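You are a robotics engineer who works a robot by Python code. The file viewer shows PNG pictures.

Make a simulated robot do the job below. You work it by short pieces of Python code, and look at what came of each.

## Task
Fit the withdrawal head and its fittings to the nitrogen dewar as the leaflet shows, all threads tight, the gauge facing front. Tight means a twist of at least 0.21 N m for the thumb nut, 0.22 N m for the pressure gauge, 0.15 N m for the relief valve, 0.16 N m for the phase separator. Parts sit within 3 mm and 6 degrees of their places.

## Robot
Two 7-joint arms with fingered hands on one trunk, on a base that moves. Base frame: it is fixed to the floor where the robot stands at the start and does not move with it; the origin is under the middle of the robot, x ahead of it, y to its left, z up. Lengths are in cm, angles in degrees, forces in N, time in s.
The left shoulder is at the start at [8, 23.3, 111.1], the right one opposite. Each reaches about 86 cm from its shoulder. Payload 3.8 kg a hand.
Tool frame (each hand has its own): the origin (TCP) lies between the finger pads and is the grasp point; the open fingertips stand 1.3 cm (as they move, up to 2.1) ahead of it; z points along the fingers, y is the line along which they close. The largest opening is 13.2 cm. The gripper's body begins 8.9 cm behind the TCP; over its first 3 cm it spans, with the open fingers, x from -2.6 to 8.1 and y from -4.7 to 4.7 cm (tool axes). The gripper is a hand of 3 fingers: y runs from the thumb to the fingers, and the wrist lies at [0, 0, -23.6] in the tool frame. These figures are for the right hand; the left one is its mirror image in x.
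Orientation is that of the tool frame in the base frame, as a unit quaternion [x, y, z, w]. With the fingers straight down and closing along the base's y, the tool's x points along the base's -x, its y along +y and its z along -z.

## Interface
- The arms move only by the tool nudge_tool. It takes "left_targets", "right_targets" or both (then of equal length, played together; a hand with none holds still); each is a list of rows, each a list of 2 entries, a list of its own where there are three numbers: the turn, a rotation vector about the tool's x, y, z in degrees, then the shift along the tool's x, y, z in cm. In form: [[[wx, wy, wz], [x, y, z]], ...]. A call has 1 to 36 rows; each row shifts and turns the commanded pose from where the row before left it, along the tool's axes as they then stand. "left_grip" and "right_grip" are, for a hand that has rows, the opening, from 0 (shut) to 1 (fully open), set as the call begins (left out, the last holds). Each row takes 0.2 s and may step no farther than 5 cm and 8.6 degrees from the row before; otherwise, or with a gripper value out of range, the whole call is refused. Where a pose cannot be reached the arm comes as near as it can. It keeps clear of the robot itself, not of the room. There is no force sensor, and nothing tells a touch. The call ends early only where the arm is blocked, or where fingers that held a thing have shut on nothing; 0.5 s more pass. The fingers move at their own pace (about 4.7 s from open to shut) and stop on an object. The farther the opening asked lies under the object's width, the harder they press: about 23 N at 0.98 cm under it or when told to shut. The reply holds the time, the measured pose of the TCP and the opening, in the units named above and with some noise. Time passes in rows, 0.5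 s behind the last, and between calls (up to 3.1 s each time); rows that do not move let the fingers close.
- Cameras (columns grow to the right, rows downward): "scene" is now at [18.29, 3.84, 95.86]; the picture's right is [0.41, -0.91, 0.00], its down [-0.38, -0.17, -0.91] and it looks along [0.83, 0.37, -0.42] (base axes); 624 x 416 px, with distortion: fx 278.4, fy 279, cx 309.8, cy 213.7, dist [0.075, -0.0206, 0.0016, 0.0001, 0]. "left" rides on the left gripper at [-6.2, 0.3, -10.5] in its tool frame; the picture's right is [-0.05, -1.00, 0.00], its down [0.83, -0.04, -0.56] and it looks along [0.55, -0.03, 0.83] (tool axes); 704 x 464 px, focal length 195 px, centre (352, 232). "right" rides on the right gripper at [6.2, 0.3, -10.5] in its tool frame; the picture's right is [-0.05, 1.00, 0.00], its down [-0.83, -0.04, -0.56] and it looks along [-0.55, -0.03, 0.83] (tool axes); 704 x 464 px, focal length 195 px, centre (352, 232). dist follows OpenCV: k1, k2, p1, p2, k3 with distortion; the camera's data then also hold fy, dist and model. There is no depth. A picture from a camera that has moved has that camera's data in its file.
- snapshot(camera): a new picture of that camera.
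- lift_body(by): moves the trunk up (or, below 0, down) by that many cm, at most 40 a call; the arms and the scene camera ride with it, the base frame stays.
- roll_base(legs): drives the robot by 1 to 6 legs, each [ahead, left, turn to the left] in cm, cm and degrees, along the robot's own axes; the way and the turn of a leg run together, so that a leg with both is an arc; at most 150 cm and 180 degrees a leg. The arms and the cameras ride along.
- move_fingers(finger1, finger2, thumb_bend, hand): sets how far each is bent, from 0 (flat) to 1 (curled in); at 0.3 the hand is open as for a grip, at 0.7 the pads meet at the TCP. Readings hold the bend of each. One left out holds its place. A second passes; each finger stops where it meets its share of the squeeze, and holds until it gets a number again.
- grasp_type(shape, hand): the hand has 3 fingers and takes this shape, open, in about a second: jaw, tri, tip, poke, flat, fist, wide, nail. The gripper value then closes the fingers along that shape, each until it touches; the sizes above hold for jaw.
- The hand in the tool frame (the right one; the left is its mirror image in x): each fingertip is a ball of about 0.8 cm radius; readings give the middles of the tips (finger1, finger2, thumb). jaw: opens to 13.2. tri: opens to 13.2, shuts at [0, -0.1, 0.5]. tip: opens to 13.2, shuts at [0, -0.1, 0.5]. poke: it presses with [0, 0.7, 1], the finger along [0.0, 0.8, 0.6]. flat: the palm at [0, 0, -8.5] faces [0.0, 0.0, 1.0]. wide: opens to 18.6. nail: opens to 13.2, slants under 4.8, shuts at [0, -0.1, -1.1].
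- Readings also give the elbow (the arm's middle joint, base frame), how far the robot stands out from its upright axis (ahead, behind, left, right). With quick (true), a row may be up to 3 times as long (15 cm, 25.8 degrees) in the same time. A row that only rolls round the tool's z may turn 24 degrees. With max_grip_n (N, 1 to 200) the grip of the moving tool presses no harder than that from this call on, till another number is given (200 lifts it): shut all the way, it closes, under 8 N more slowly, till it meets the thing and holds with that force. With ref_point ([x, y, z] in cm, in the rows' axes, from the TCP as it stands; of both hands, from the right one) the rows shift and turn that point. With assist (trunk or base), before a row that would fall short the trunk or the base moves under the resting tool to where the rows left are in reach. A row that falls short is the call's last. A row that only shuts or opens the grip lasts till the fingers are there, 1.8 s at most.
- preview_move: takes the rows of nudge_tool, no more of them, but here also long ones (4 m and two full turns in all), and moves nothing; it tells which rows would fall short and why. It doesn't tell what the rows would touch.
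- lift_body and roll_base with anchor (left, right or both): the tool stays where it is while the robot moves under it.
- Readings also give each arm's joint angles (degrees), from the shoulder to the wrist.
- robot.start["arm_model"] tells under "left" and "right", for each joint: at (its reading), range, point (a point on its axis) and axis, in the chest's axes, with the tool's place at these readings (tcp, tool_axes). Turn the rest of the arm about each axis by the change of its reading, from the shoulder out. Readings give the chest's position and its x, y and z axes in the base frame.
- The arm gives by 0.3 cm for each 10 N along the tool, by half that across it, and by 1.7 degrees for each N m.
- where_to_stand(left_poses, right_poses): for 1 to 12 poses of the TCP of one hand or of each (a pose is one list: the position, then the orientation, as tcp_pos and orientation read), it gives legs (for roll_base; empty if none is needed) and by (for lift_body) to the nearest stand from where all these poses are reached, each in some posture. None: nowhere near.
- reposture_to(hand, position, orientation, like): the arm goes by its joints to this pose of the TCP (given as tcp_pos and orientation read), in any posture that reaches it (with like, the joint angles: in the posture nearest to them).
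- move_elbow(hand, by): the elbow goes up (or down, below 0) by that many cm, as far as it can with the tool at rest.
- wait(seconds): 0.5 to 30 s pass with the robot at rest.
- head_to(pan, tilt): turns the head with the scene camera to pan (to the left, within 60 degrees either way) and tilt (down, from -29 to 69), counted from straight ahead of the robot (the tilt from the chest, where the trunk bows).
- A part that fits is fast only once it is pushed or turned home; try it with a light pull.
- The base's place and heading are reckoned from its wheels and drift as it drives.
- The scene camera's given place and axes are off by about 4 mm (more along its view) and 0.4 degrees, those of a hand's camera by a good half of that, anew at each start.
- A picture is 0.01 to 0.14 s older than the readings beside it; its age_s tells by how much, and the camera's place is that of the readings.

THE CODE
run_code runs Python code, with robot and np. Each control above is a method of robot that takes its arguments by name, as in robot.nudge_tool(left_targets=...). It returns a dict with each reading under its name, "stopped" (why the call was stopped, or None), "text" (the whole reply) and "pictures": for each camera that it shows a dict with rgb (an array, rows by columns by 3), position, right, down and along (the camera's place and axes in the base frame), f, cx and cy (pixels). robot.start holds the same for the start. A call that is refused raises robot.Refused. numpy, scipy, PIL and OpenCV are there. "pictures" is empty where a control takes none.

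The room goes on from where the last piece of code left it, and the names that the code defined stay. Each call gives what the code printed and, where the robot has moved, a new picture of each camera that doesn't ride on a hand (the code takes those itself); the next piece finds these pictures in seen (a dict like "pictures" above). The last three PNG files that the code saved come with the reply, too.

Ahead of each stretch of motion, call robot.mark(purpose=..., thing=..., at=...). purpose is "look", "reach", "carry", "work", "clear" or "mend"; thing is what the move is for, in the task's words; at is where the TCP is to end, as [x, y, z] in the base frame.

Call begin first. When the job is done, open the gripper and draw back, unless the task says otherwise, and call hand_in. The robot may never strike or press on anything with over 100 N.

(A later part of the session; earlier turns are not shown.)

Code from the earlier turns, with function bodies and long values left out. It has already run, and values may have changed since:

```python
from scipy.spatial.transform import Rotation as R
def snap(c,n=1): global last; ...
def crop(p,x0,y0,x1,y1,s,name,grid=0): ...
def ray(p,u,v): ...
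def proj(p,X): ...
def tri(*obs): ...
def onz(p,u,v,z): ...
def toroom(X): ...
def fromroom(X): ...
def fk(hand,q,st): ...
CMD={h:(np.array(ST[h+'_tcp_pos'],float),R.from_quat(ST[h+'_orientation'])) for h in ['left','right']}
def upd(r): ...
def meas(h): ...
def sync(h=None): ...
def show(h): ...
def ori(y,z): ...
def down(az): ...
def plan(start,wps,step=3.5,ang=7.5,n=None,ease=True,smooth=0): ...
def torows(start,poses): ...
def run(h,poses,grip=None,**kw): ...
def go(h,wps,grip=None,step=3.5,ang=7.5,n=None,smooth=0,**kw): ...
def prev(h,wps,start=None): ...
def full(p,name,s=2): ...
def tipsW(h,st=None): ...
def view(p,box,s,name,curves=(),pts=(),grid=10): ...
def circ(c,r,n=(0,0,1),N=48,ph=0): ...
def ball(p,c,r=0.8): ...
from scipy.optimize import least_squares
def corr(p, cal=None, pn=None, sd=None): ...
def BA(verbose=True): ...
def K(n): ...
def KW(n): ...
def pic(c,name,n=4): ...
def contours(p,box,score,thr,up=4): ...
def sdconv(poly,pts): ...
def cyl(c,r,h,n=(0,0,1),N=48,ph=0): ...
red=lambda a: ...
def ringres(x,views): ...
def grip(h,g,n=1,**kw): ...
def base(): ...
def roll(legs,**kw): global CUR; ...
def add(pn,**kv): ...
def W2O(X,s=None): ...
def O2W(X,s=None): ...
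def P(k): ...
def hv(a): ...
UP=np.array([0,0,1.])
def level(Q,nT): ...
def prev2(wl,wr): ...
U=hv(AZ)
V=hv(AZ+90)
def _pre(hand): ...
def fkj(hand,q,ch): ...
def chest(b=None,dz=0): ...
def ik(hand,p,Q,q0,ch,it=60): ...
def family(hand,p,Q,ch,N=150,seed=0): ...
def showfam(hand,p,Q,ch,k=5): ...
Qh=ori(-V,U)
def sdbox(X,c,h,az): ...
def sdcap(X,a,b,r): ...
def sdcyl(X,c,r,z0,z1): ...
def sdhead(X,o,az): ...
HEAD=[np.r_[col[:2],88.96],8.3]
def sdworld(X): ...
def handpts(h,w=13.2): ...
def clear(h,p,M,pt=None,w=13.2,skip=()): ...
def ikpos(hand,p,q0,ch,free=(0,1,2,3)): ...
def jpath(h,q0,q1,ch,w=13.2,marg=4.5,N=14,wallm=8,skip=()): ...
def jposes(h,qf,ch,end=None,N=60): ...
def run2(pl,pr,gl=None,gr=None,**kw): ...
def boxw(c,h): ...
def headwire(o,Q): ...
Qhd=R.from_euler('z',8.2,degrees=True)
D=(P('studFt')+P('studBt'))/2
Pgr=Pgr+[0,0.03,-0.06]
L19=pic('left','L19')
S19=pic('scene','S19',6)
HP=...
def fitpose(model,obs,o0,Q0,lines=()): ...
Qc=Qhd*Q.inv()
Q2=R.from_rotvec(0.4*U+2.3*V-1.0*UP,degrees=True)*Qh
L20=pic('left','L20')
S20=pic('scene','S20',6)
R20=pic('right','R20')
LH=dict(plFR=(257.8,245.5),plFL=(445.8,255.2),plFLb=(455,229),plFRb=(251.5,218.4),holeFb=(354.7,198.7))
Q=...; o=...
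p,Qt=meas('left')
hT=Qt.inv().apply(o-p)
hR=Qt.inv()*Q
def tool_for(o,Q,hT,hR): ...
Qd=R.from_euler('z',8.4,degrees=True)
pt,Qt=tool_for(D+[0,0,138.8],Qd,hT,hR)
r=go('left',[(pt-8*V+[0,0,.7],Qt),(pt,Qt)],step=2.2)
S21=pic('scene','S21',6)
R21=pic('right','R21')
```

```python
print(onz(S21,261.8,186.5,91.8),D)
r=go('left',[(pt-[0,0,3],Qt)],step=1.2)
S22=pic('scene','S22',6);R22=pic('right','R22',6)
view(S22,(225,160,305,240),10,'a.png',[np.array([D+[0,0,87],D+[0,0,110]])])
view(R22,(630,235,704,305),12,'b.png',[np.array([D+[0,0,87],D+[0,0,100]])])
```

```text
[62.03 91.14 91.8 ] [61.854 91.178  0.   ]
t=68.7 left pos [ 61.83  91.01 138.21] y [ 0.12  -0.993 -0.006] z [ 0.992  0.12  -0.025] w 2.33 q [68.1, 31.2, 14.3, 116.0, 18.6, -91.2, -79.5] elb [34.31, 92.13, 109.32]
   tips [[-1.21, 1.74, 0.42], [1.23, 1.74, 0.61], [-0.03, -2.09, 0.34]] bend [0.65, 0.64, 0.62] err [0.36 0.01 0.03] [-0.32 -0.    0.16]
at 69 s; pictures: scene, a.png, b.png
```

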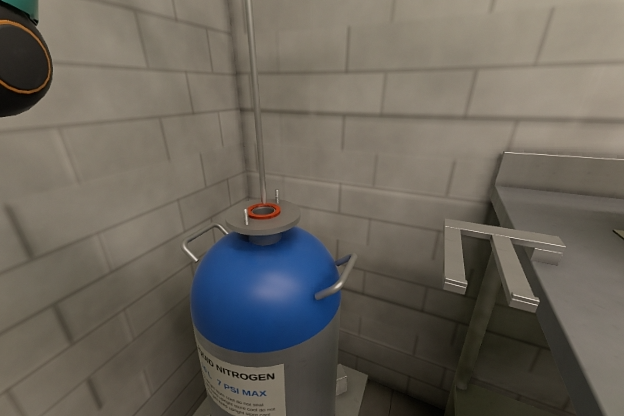

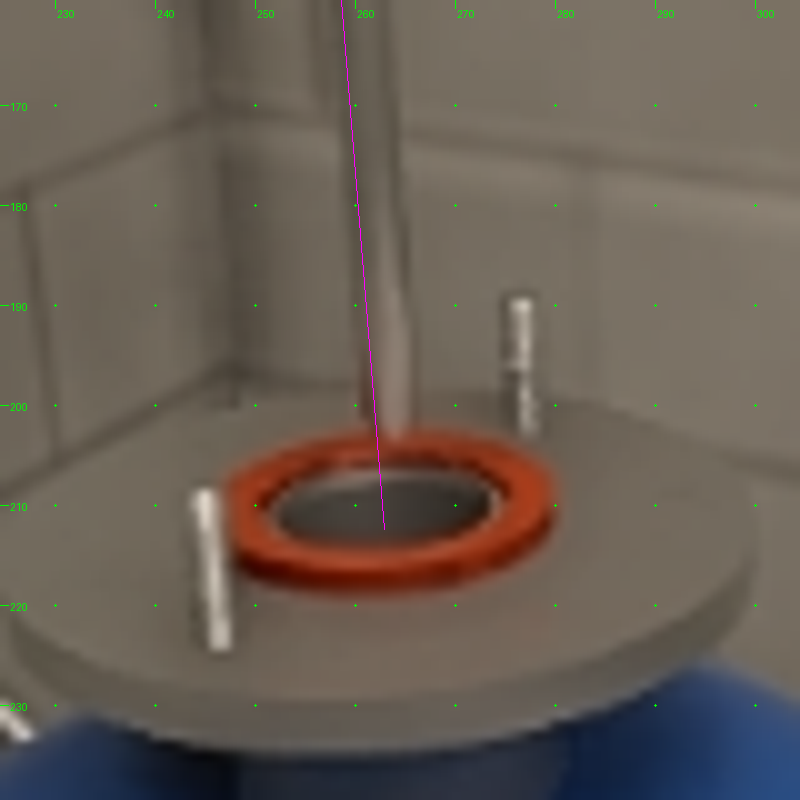

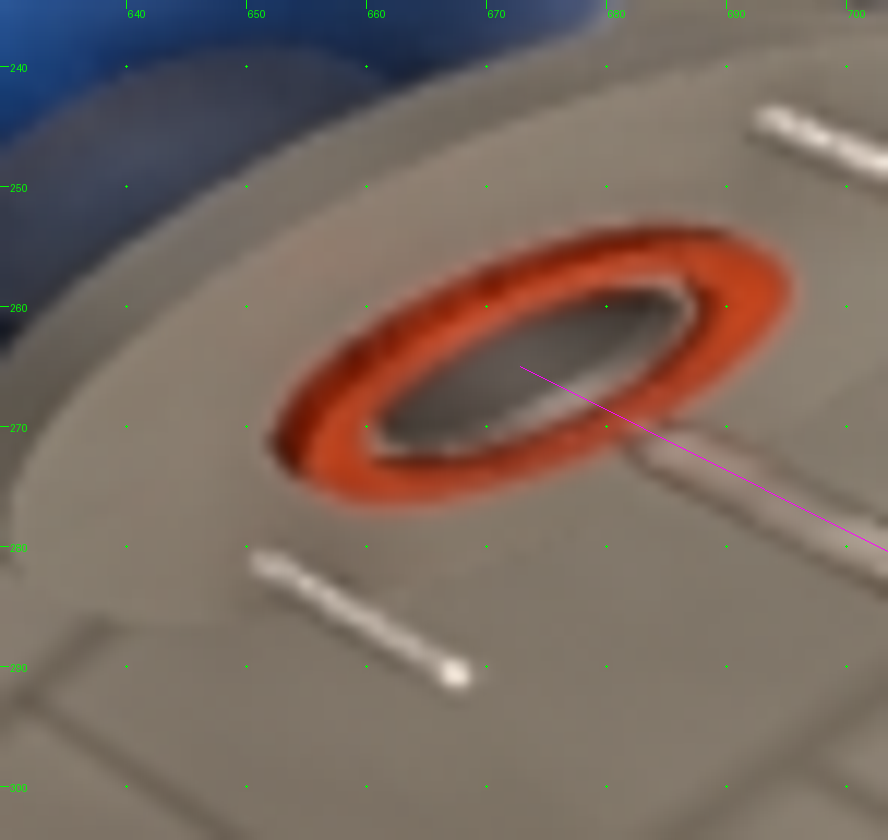

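```python
r=prev('left',[(pt-[0,0,25],Qt),(pt-[0,0,51],Qt)])
r=go('left',[(pt-[0.1,0,46.8],Qt)],step=2.2)
L23=pic('left','L23');S23=pic('scene','S23',6);R23=pic('right','R23',6)
p,Q_=meas('left')
def headwire(o,Q):
    cs=[boxw([0,0,-.4],[6.55,2.5,.4]),boxw([0,-.6,5.45],[1.2,9.32,1.18]),cyl(np.array([0,0,2.1]),1.35,4.2),circ([-5,0,0],.5),circ([5,0,0],.5),circ([-5,0,-.8],.5),np.array([[0,0,0],[0,0,-6]]),np.array([[0,-11.9,5.4],[-16.05,-11.9,5.4],[-16.05,-11.9,.6]])]
    return [Q.apply(c)+o for c in cs]
hw=headwire(p+Q_.apply(hT),Q_*hR)
view(L23,(210,40,500,290),5,'a.png',hw,[P('studFt'),P('studBt')])
view(S23,(200,120,400,260),7,'b.png',hw,[P('studFt'),P('studBt')])
view(R23,(590,170,704,340),7,'c.png',hw,[P('studFt'),P('studBt')])
```

```text
every row is in reach
left fingertips at the last pose, as now bent (base frame): [[62.2, 89.4, 88.9], [62.5, 89.4, 91.3], [61.7, 93.1, 90.2]]
t=73.4 left pos [61.63 90.89 94.37] y [ 0.114 -0.993 -0.006] z [ 0.993  0.114 -0.025] w 2.33 q [10.1, 10.9, 5.0, 108.7, 10.8, -23.3, -90.0] elb [9.87, 84.18, 86.54]
   tips [[-1.21, 1.74, 0.42], [1.23, 1.74, 0.61], [-0.03, -2.09, 0.34]] bend [0.65, 0.64, 0.62] err [ 0.26 -0.11 -0.01] [-0.33 -0.   -0.16]
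at 73 s; pictures: scene, a.png, b.png, c.png
```

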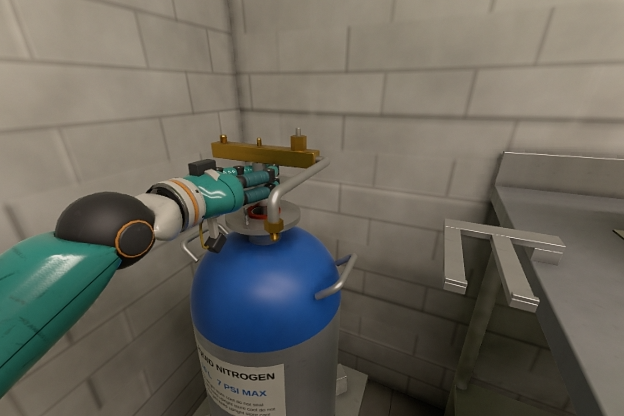

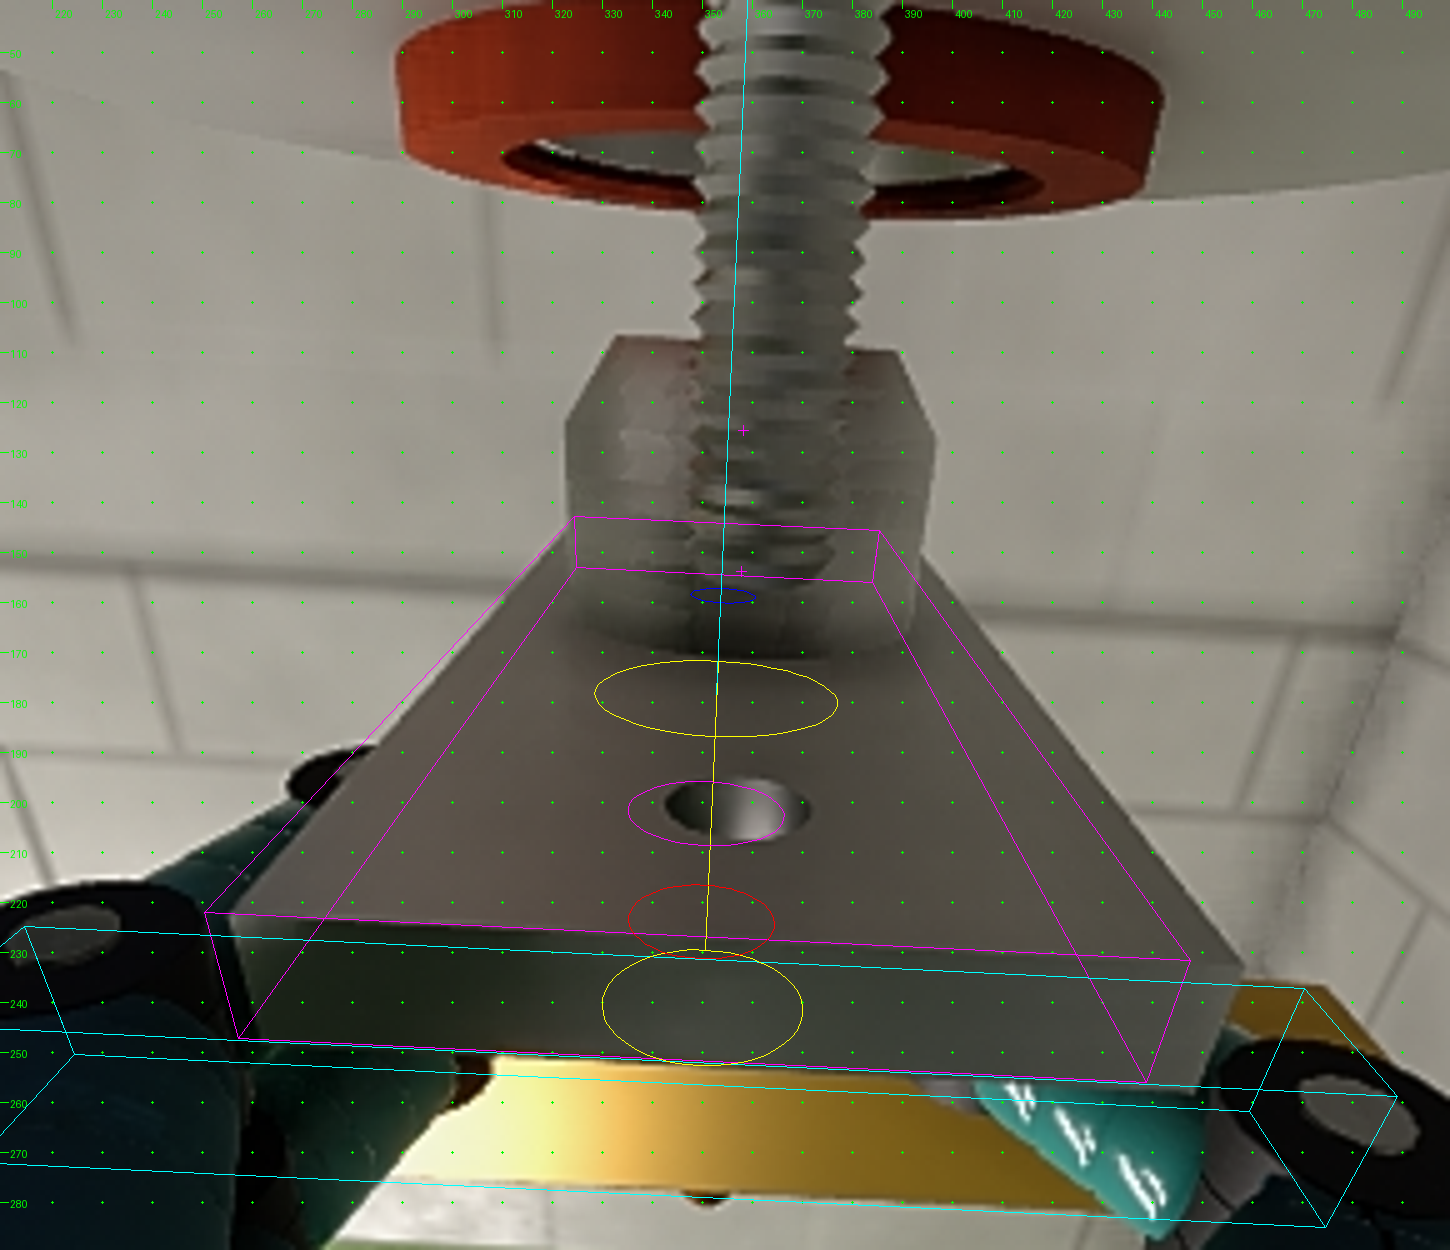

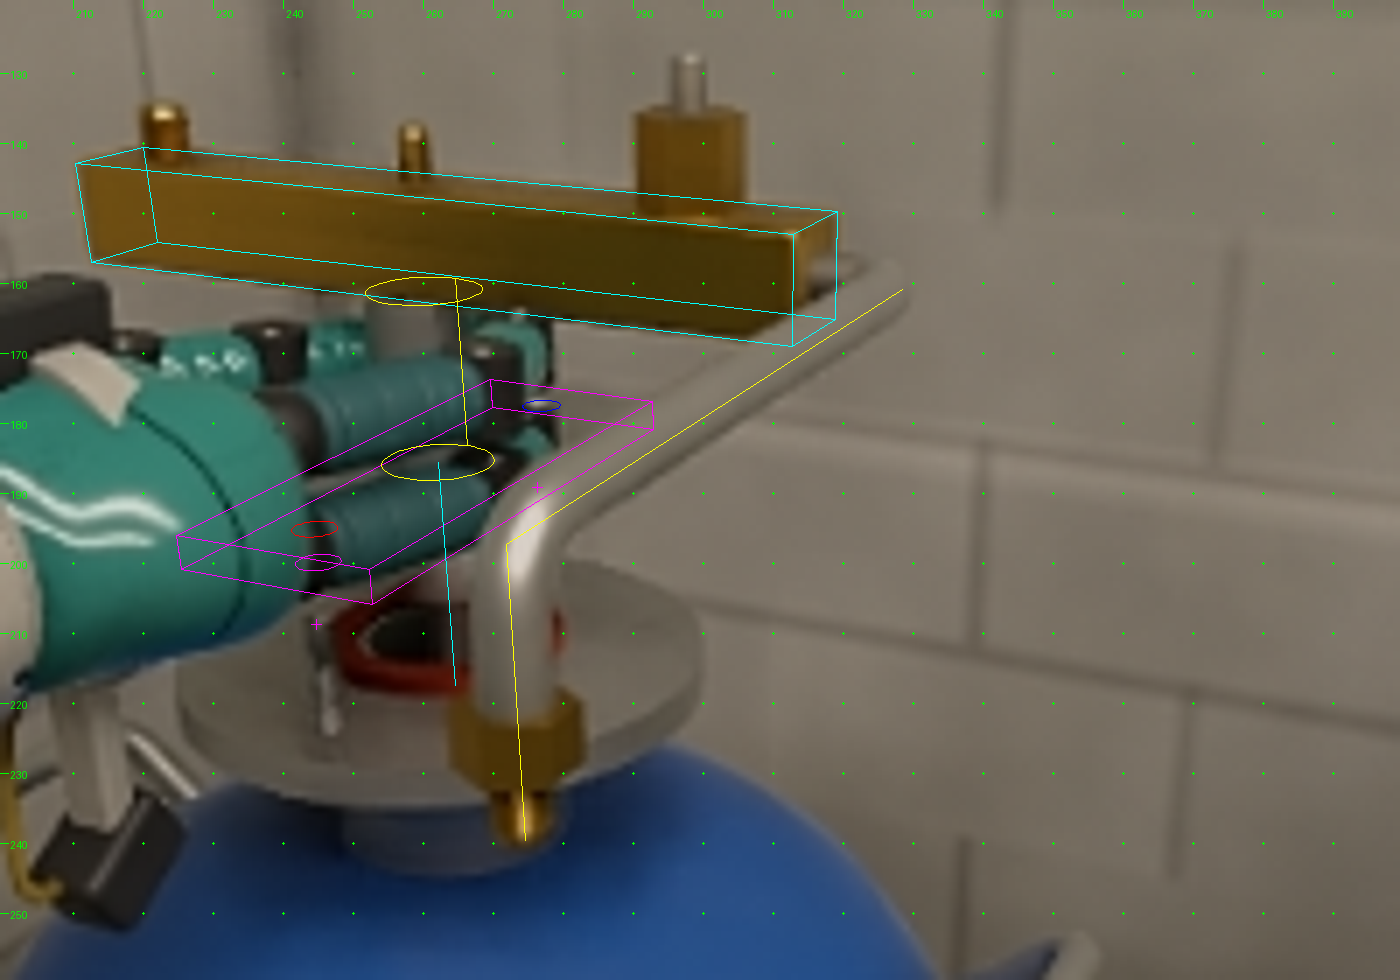

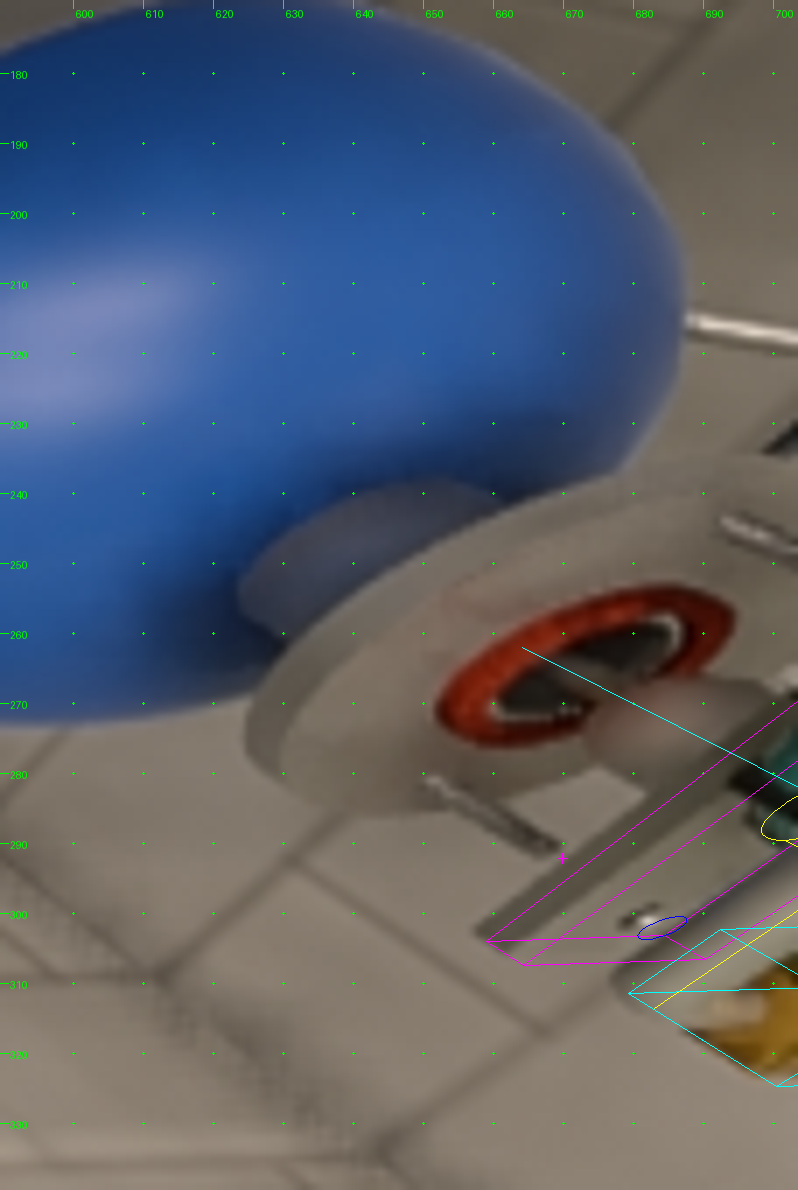

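```python
def onplane(p,u,v,X,n):
    o,d=ray(p,u,v);return o+d*((X-o)@n)/(d@n)
def loc(X): X=X-D;return np.array([X@hv(8.4),X@hv(98.4),X[2]]).round(2)
Ud=hv(8.4);Vd=hv(98.4)
print('stud',loc(onplane(L23,362,150,D-5*Ud,Ud)),loc(onplane(L23,368,50,D-5*Ud,Ud)),'hole',loc(onplane(L23,357,201.3,D-5*Ud,Ud)))
print('gasket',loc(onplane(L23,365.5,57,D,Ud)),'spigot',loc(onplane(L23,359.5,125,D,Ud)))
o,Q=fitpose(HP,[(L23,dict(plFR=(261.5,247.5),plFL=(449,257.8),plFLb=(458.5,232.5),plFRb=(255.3,221.7),holeFb=(357,201.3))),(S23,dict(portG=(222.6,134.5),portR=(258.5,137),stem=(298,127.6),barLFb=(212.7,157),spoutTip=(274.4,238.7)))],D+[0,0,92],Qd,[(L23,(359.5,125))])
print(loc(o),loc(o+Q.apply(HP['holeFb'])),loc(o+Q.apply([5,0,-.8])))
print(loc(onz(R23,667.5,290.5,89.7)),loc(onz(R23,681.5,301,o[2])),loc(onz(R23,672.6,265,87.35)))
```

```text
stud [-5.   0.1 89.6] [-5.    0.08 87.58] hole [-5.    0.06 91.1 ]
gasket [ 0.    0.12 86.87] spigot [ 0.    0.04 89.34]
pose [61.9  91.25 91.84] yaw,pitch,roll [8.47 0.93 0.14] sd [0.02 0.02 0.03 0.17 0.26 0.16] res [ 1.1 -0.3 -2.4  0.  -1.5  1.   0.7  0.1  0.  -0.  -1.6  2.  -1.8  3.4 -1.6  2.3 -1.5  0.4 -2.   1.1 -0.6]
[ 0.06  0.06 91.84] [-4.95  0.06 91.12] [ 5.05  0.07 90.96]
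[ 4.47 -0.85 89.7 ] [ 4.97 -0.59 91.84] [-0.32 -0.68 87.35]
at 73 s; pictures: none, as the robot has not moved
```

```python
rr=lambda a:(a[...,0]-a[...,1])/(a[...,0]+a[...,1]+10)
c=contours(L23,(280,30,450,90),rr,0.27);c=c[(c[:,0]<305)|(c[:,0]>425)]
for rad in(3.0,2.95):
    s=least_squares(lambda x:sdconv(proj(L23,cyl(x[:3],rad,x[3])),c),np.r_[D[:2],87.3,.5],loss='soft_l1',f_scale=.4);print(loc(s.x[:3]),s.x[3],np.std(s.fun))
o1,Q1=fitpose(HP,[(L23,dict(plFR=(261.5,247.5),plFL=(449,257.8),plFLb=(458.5,232.5),plFRb=(255.3,221.7),holeFb=(357,201.3)))],D+[0,0,92],Qd,[(L23,(359.5,125))]);print(loc(o1+Q1.apply(HP['holeFb'])))
def enh(p,g=1.8):
    q=dict(p);q['rgb']=(p['f64']*g).clip(0,255).astype(np.uint8);return q
view(enh(R23,1.5),(640,245,704,315),18,'a.png')
view(enh(S23),(230,165,300,230),18,'b.png')
view(enh(L23),(280,0,450,215),6,'c.png',[cyl(s.x[:3],2.95,s.x[3])])
```

```text
[-0.03  0.1  87.22] 0.47778138057595115 0.15150619597765352
[-0.21  0.09 87.24] 0.4698183567005476 0.15150619593835865
pose [61.85 91.23 91.92] yaw,pitch,roll [ 8.22 -0.09  0.04] sd [0.02 0.06 0.13 0.61 1.12 0.66] res [ 0.1  0.2 -0.5 -0.2  0.3 -0.  -0.2 -0.1  0.2  0.2 -0.1]
[-4.99  0.06 91.11]
at 73 s; pictures: a.png, b.png, c.png
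```

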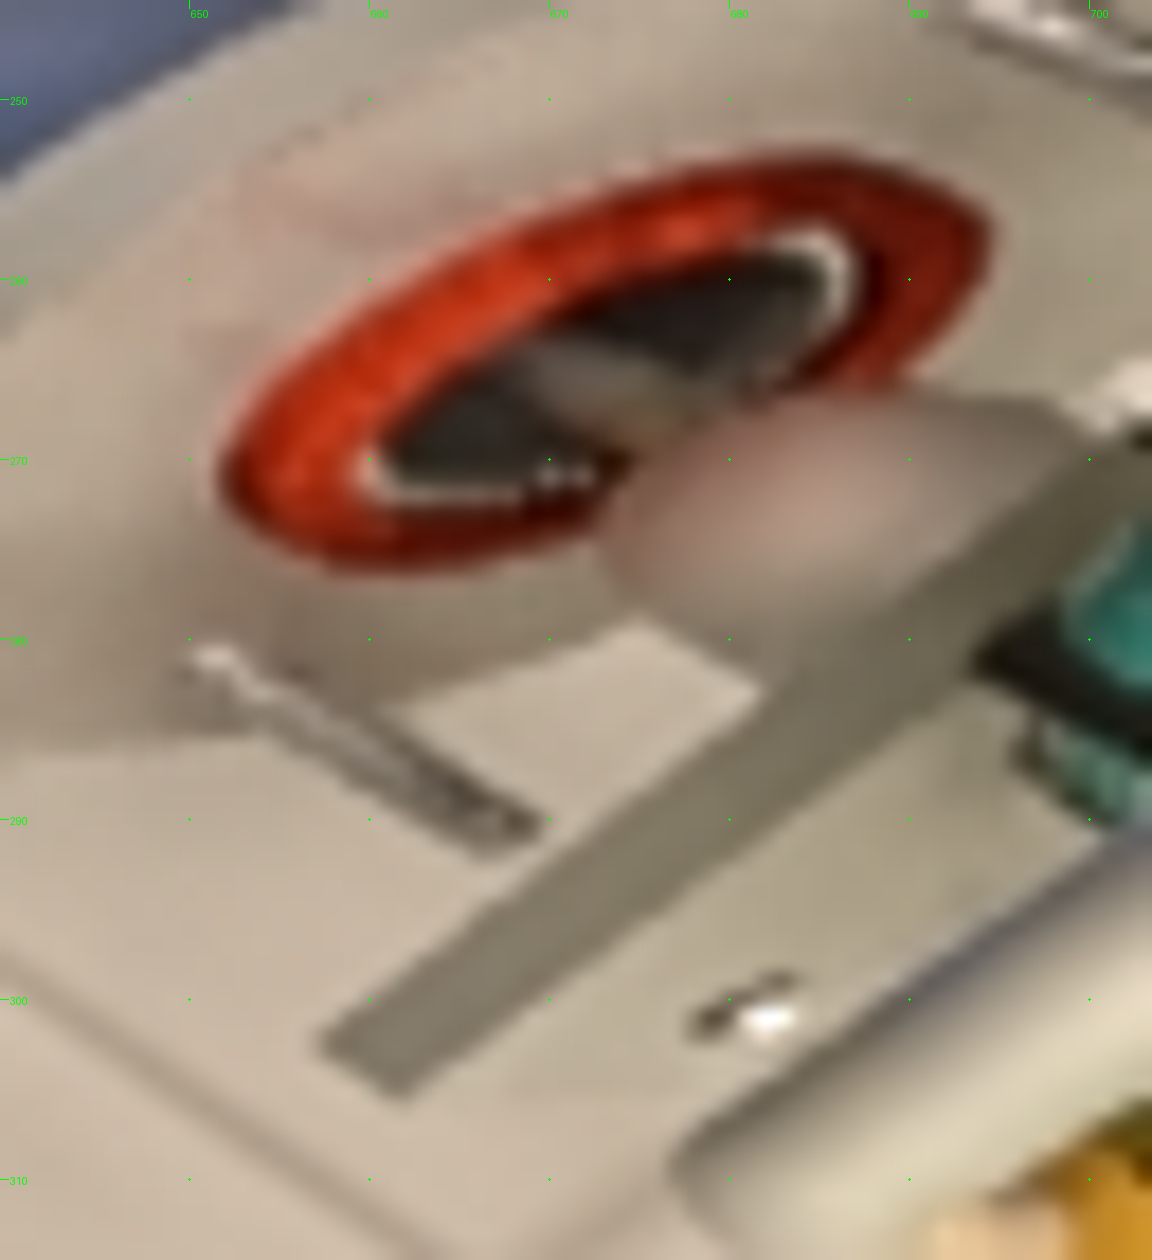

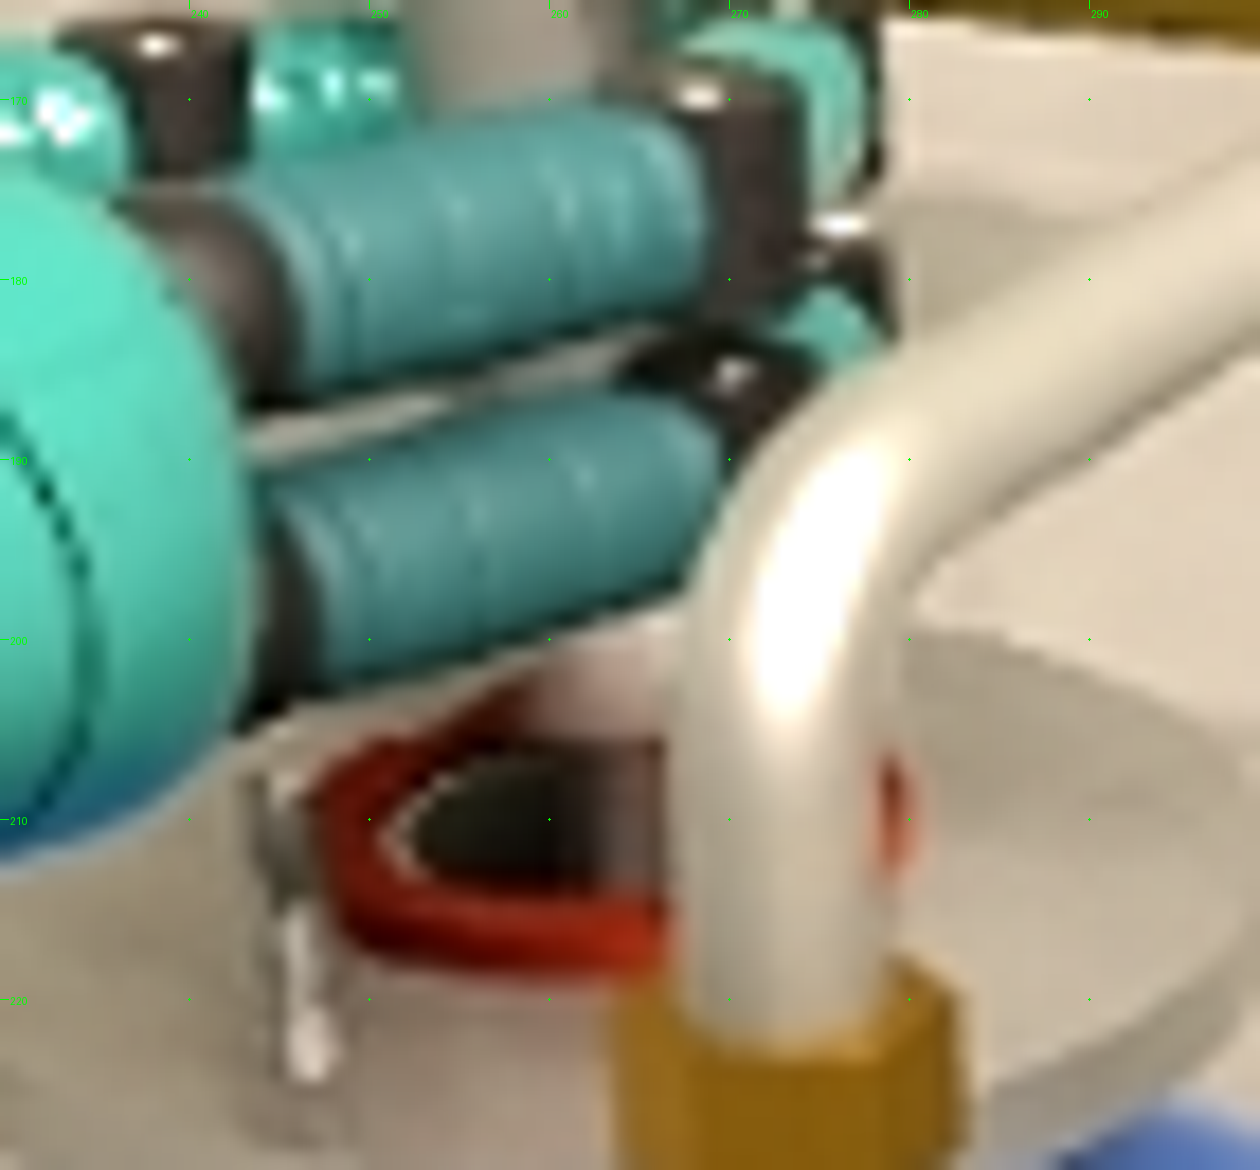

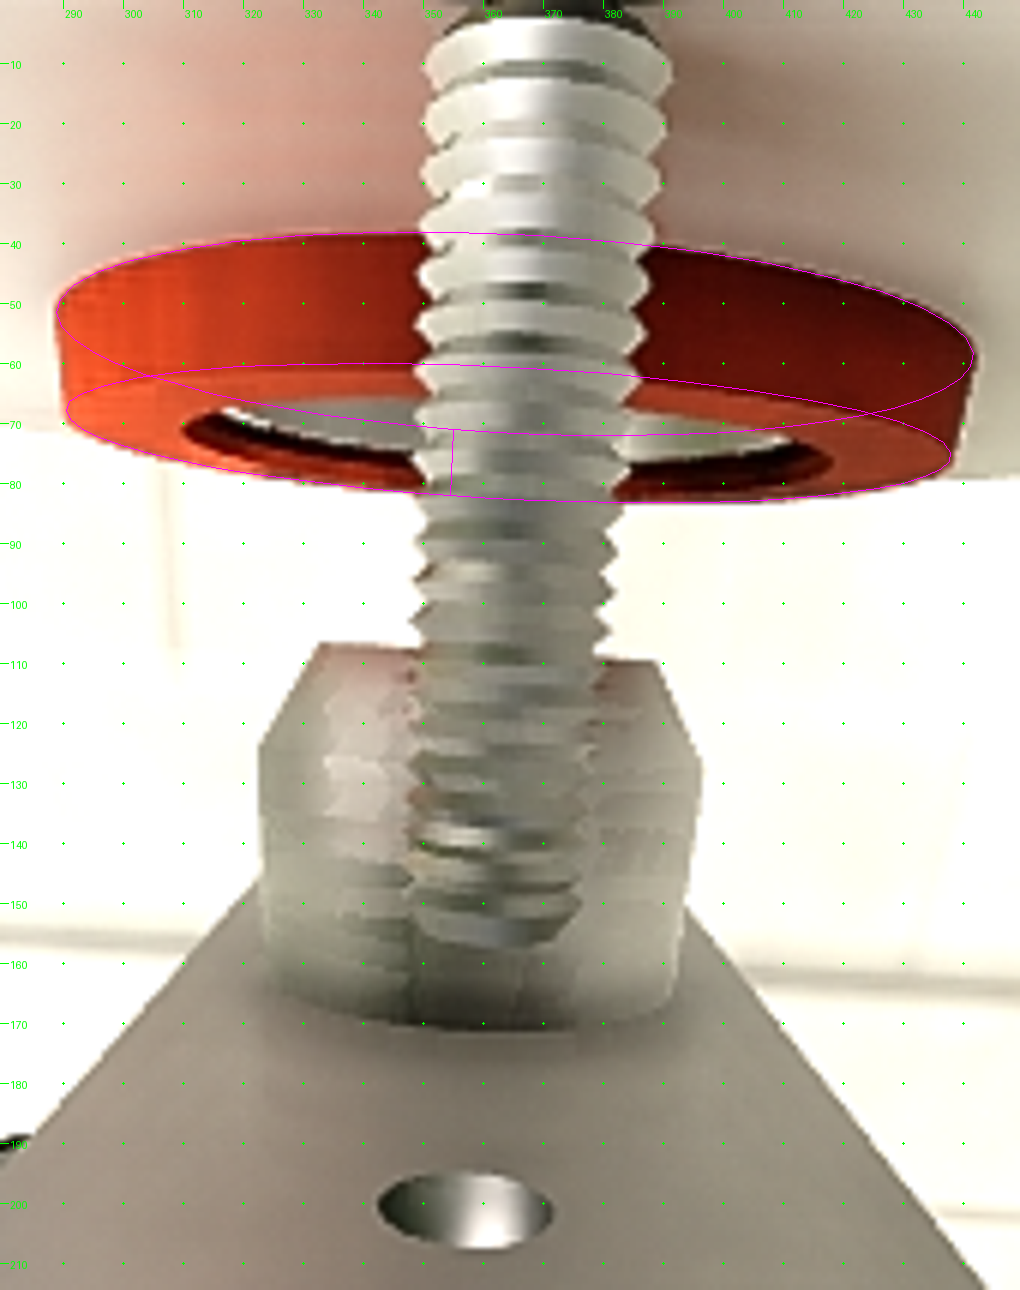

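```python
p1=CMD['left'][0]-0.2*Ud+0.04*Vd-[0,0,1.35]
r=go('left',[(p1,Qt)],step=0.4)
L24=pic('left','L24');S24=pic('scene','S24',6);R24=pic('right','R24',6)
view(enh(L24,1.5),(300,100,420,240),8,'a.png')
view(enh(R24,1.5),(640,245,704,315),14,'b.png')
```

```text
t=74.8 left pos [61.43 90.93 93.03] y [ 0.116 -0.993 -0.004] z [ 0.993  0.116 -0.025] w 2.33 q [9.1, 10.9, 4.4, 107.3, 10.8, -21.0, -89.9] elb [9.22, 84.25, 86.78]
   tips [[-1.21, 1.74, 0.42], [1.23, 1.74, 0.61], [-0.03, -2.09, 0.34]] bend [0.65, 0.64, 0.62] err [ 0.27 -0.08 -0.  ] [-0.41 -0.01 -0.08]
at 75 s; pictures: scene, a.png, b.png
```

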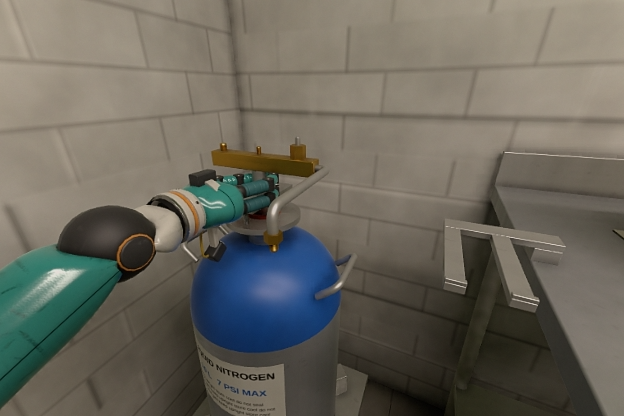

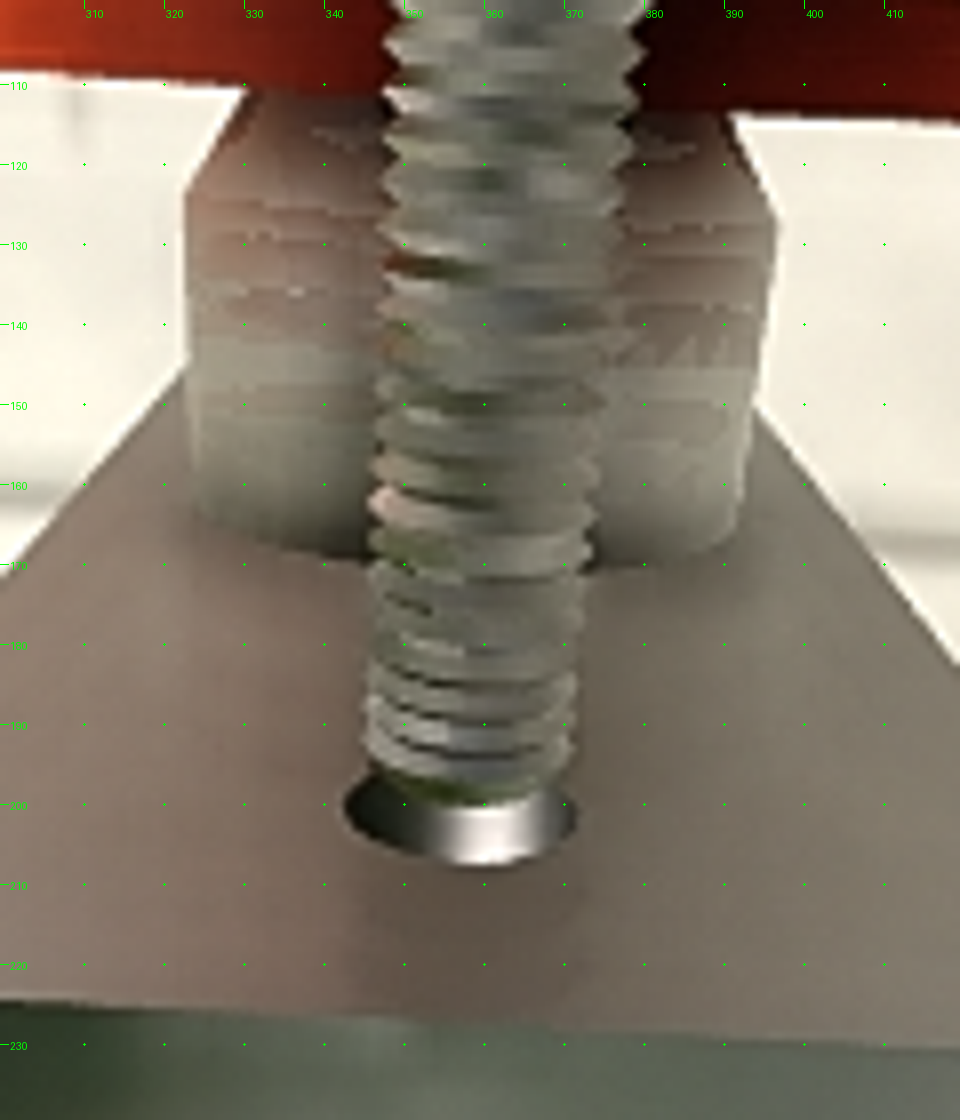

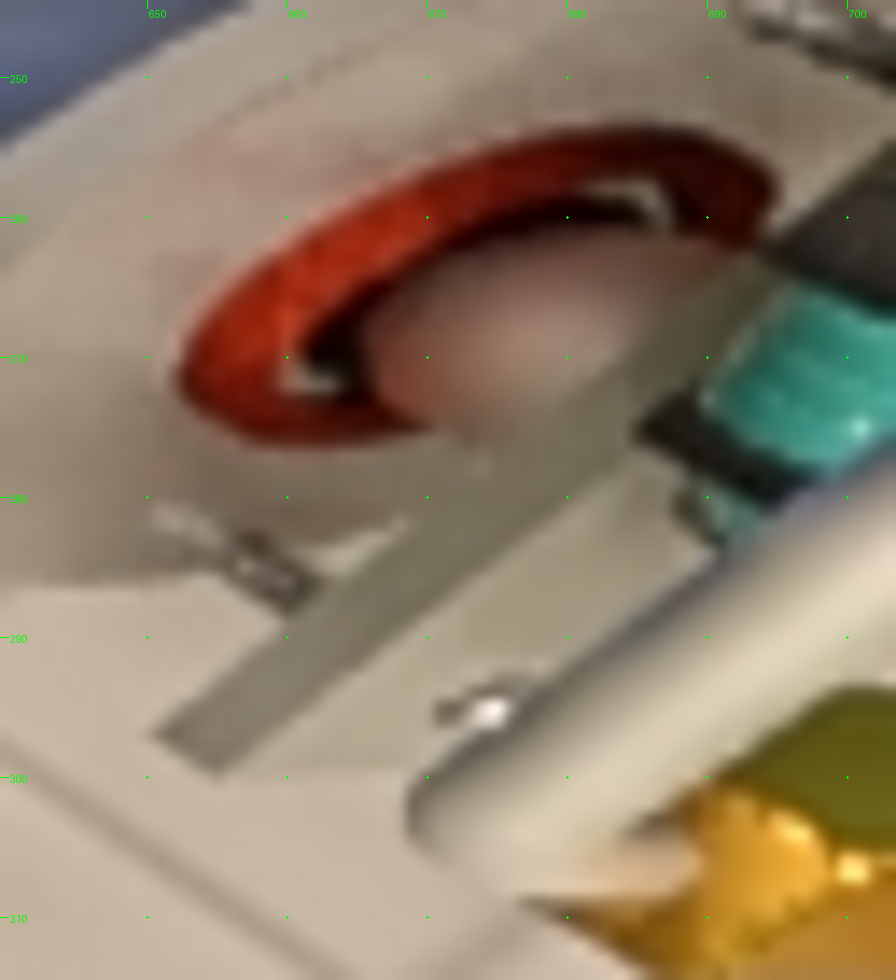

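```python
p1=CMD['left'][0]+0.03*Ud+0.02*Vd-[0,0,0.7]
r=go('left',[(p1,Qt)],step=0.25)
L25=pic('left','L25');R25=pic('right','R25',6)
view(enh(L25,1.5),(240,80,480,280),5,'a.png')
view(enh(R25,1.5),(640,245,704,315),12,'b.png')
```

```text
t=75.9 left pos [61.42 91.04 92.42] y [ 0.117 -0.993 -0.006] z [ 0.993  0.117 -0.028] w 2.33 q [8.9, 10.9, 4.1, 106.2, 10.8, -19.7, -89.9] elb [9.0, 84.09, 86.39]
   tips [[-1.21, 1.74, 0.42], [1.23, 1.74, 0.61], [-0.03, -2.09, 0.34]] bend [0.65, 0.64, 0.62] err [0.23 0.01 0.09] [-0.33  0.16  0.  ]
at 76 s; pictures: scene, a.png, b.png
```

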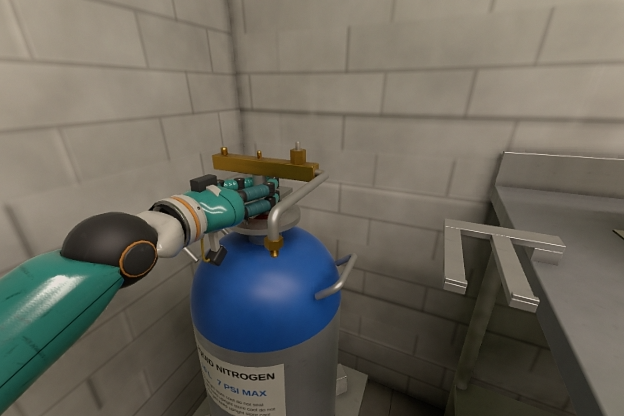

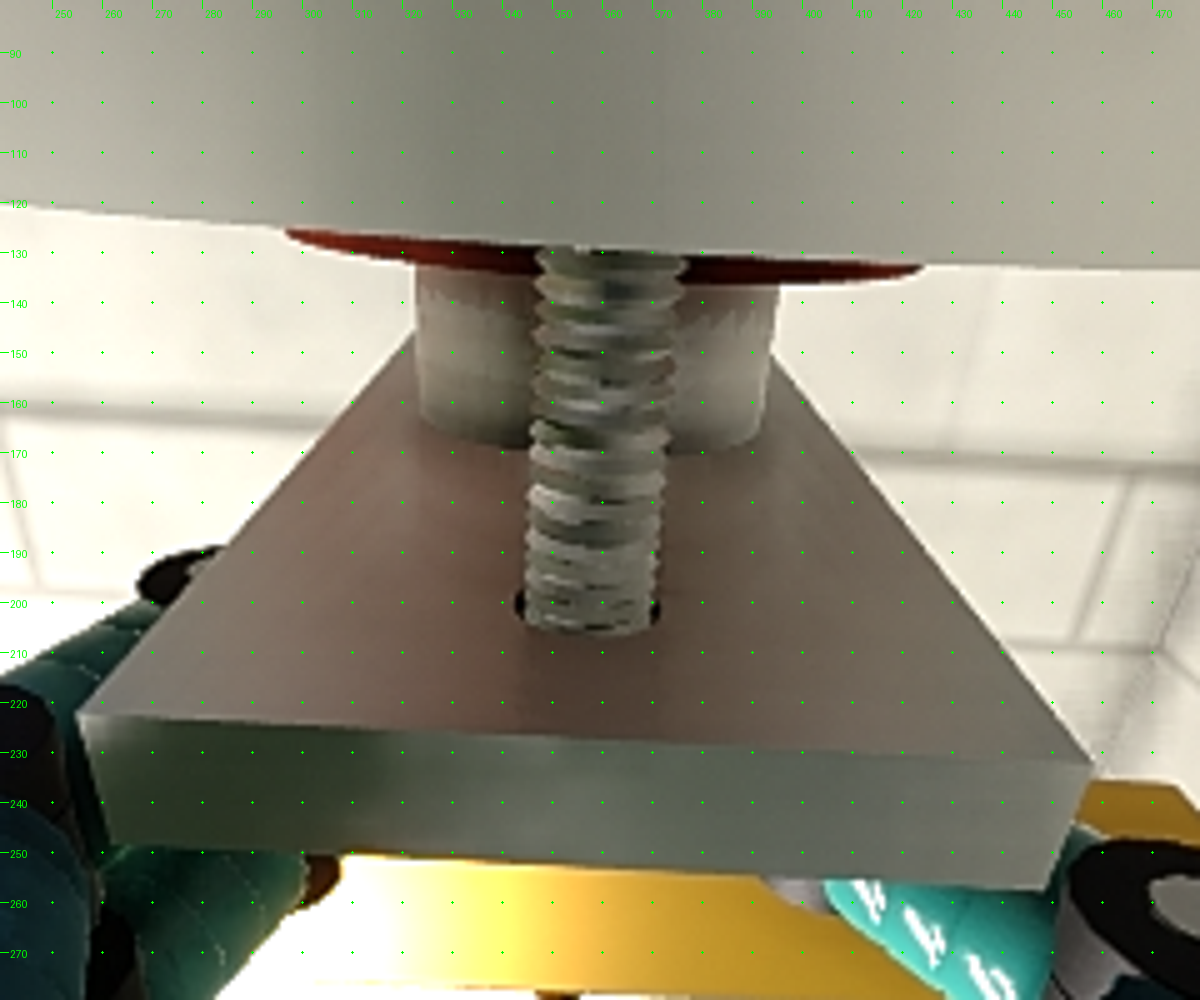

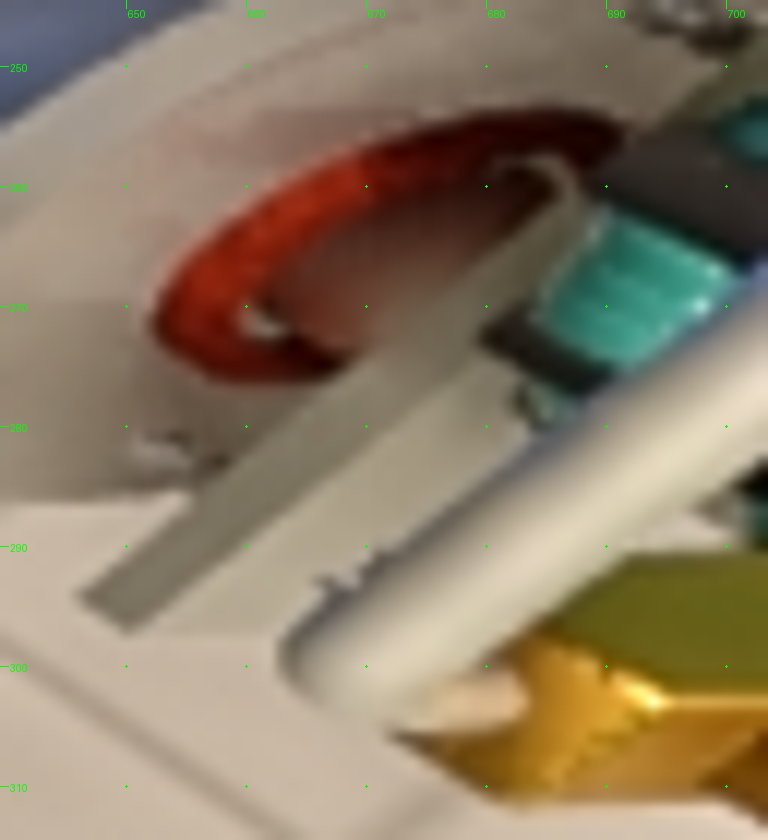

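```python
p1=CMD['left'][0]-[0,0,2.05]
r=go('left',[(p1,Qt)],step=0.35)
L26=pic('left','L26');R26=pic('right','R26',6);S26=pic('scene','S26',6)
view(enh(L26,1.2),(200,120,520,300),4,'a.png')
view(enh(R26,1.5),(620,225,704,315),10,'b.png')
view(enh(S26,1.3),(190,140,350,280),7,'c.png',headwire(D+[0,0,88.37],Qd))
```

```text
t=77.4 left pos [61.35 91.09 90.81] y [ 0.114 -0.993 -0.005] z [ 0.993  0.114 -0.018] w 2.32 q [8.2, 11.2, 3.3, 103.3, 10.8, -15.6, -89.8] elb [8.34, 84.47, 86.52]
   tips [[-1.21, 1.74, 0.42], [1.23, 1.74, 0.61], [-0.03, -2.09, 0.34]] bend [0.65, 0.64, 0.62] err [0.16 0.06 0.53] [-0.3  -0.41 -0.16]
at 77 s; pictures: scene, a.png, b.png, c.png
```

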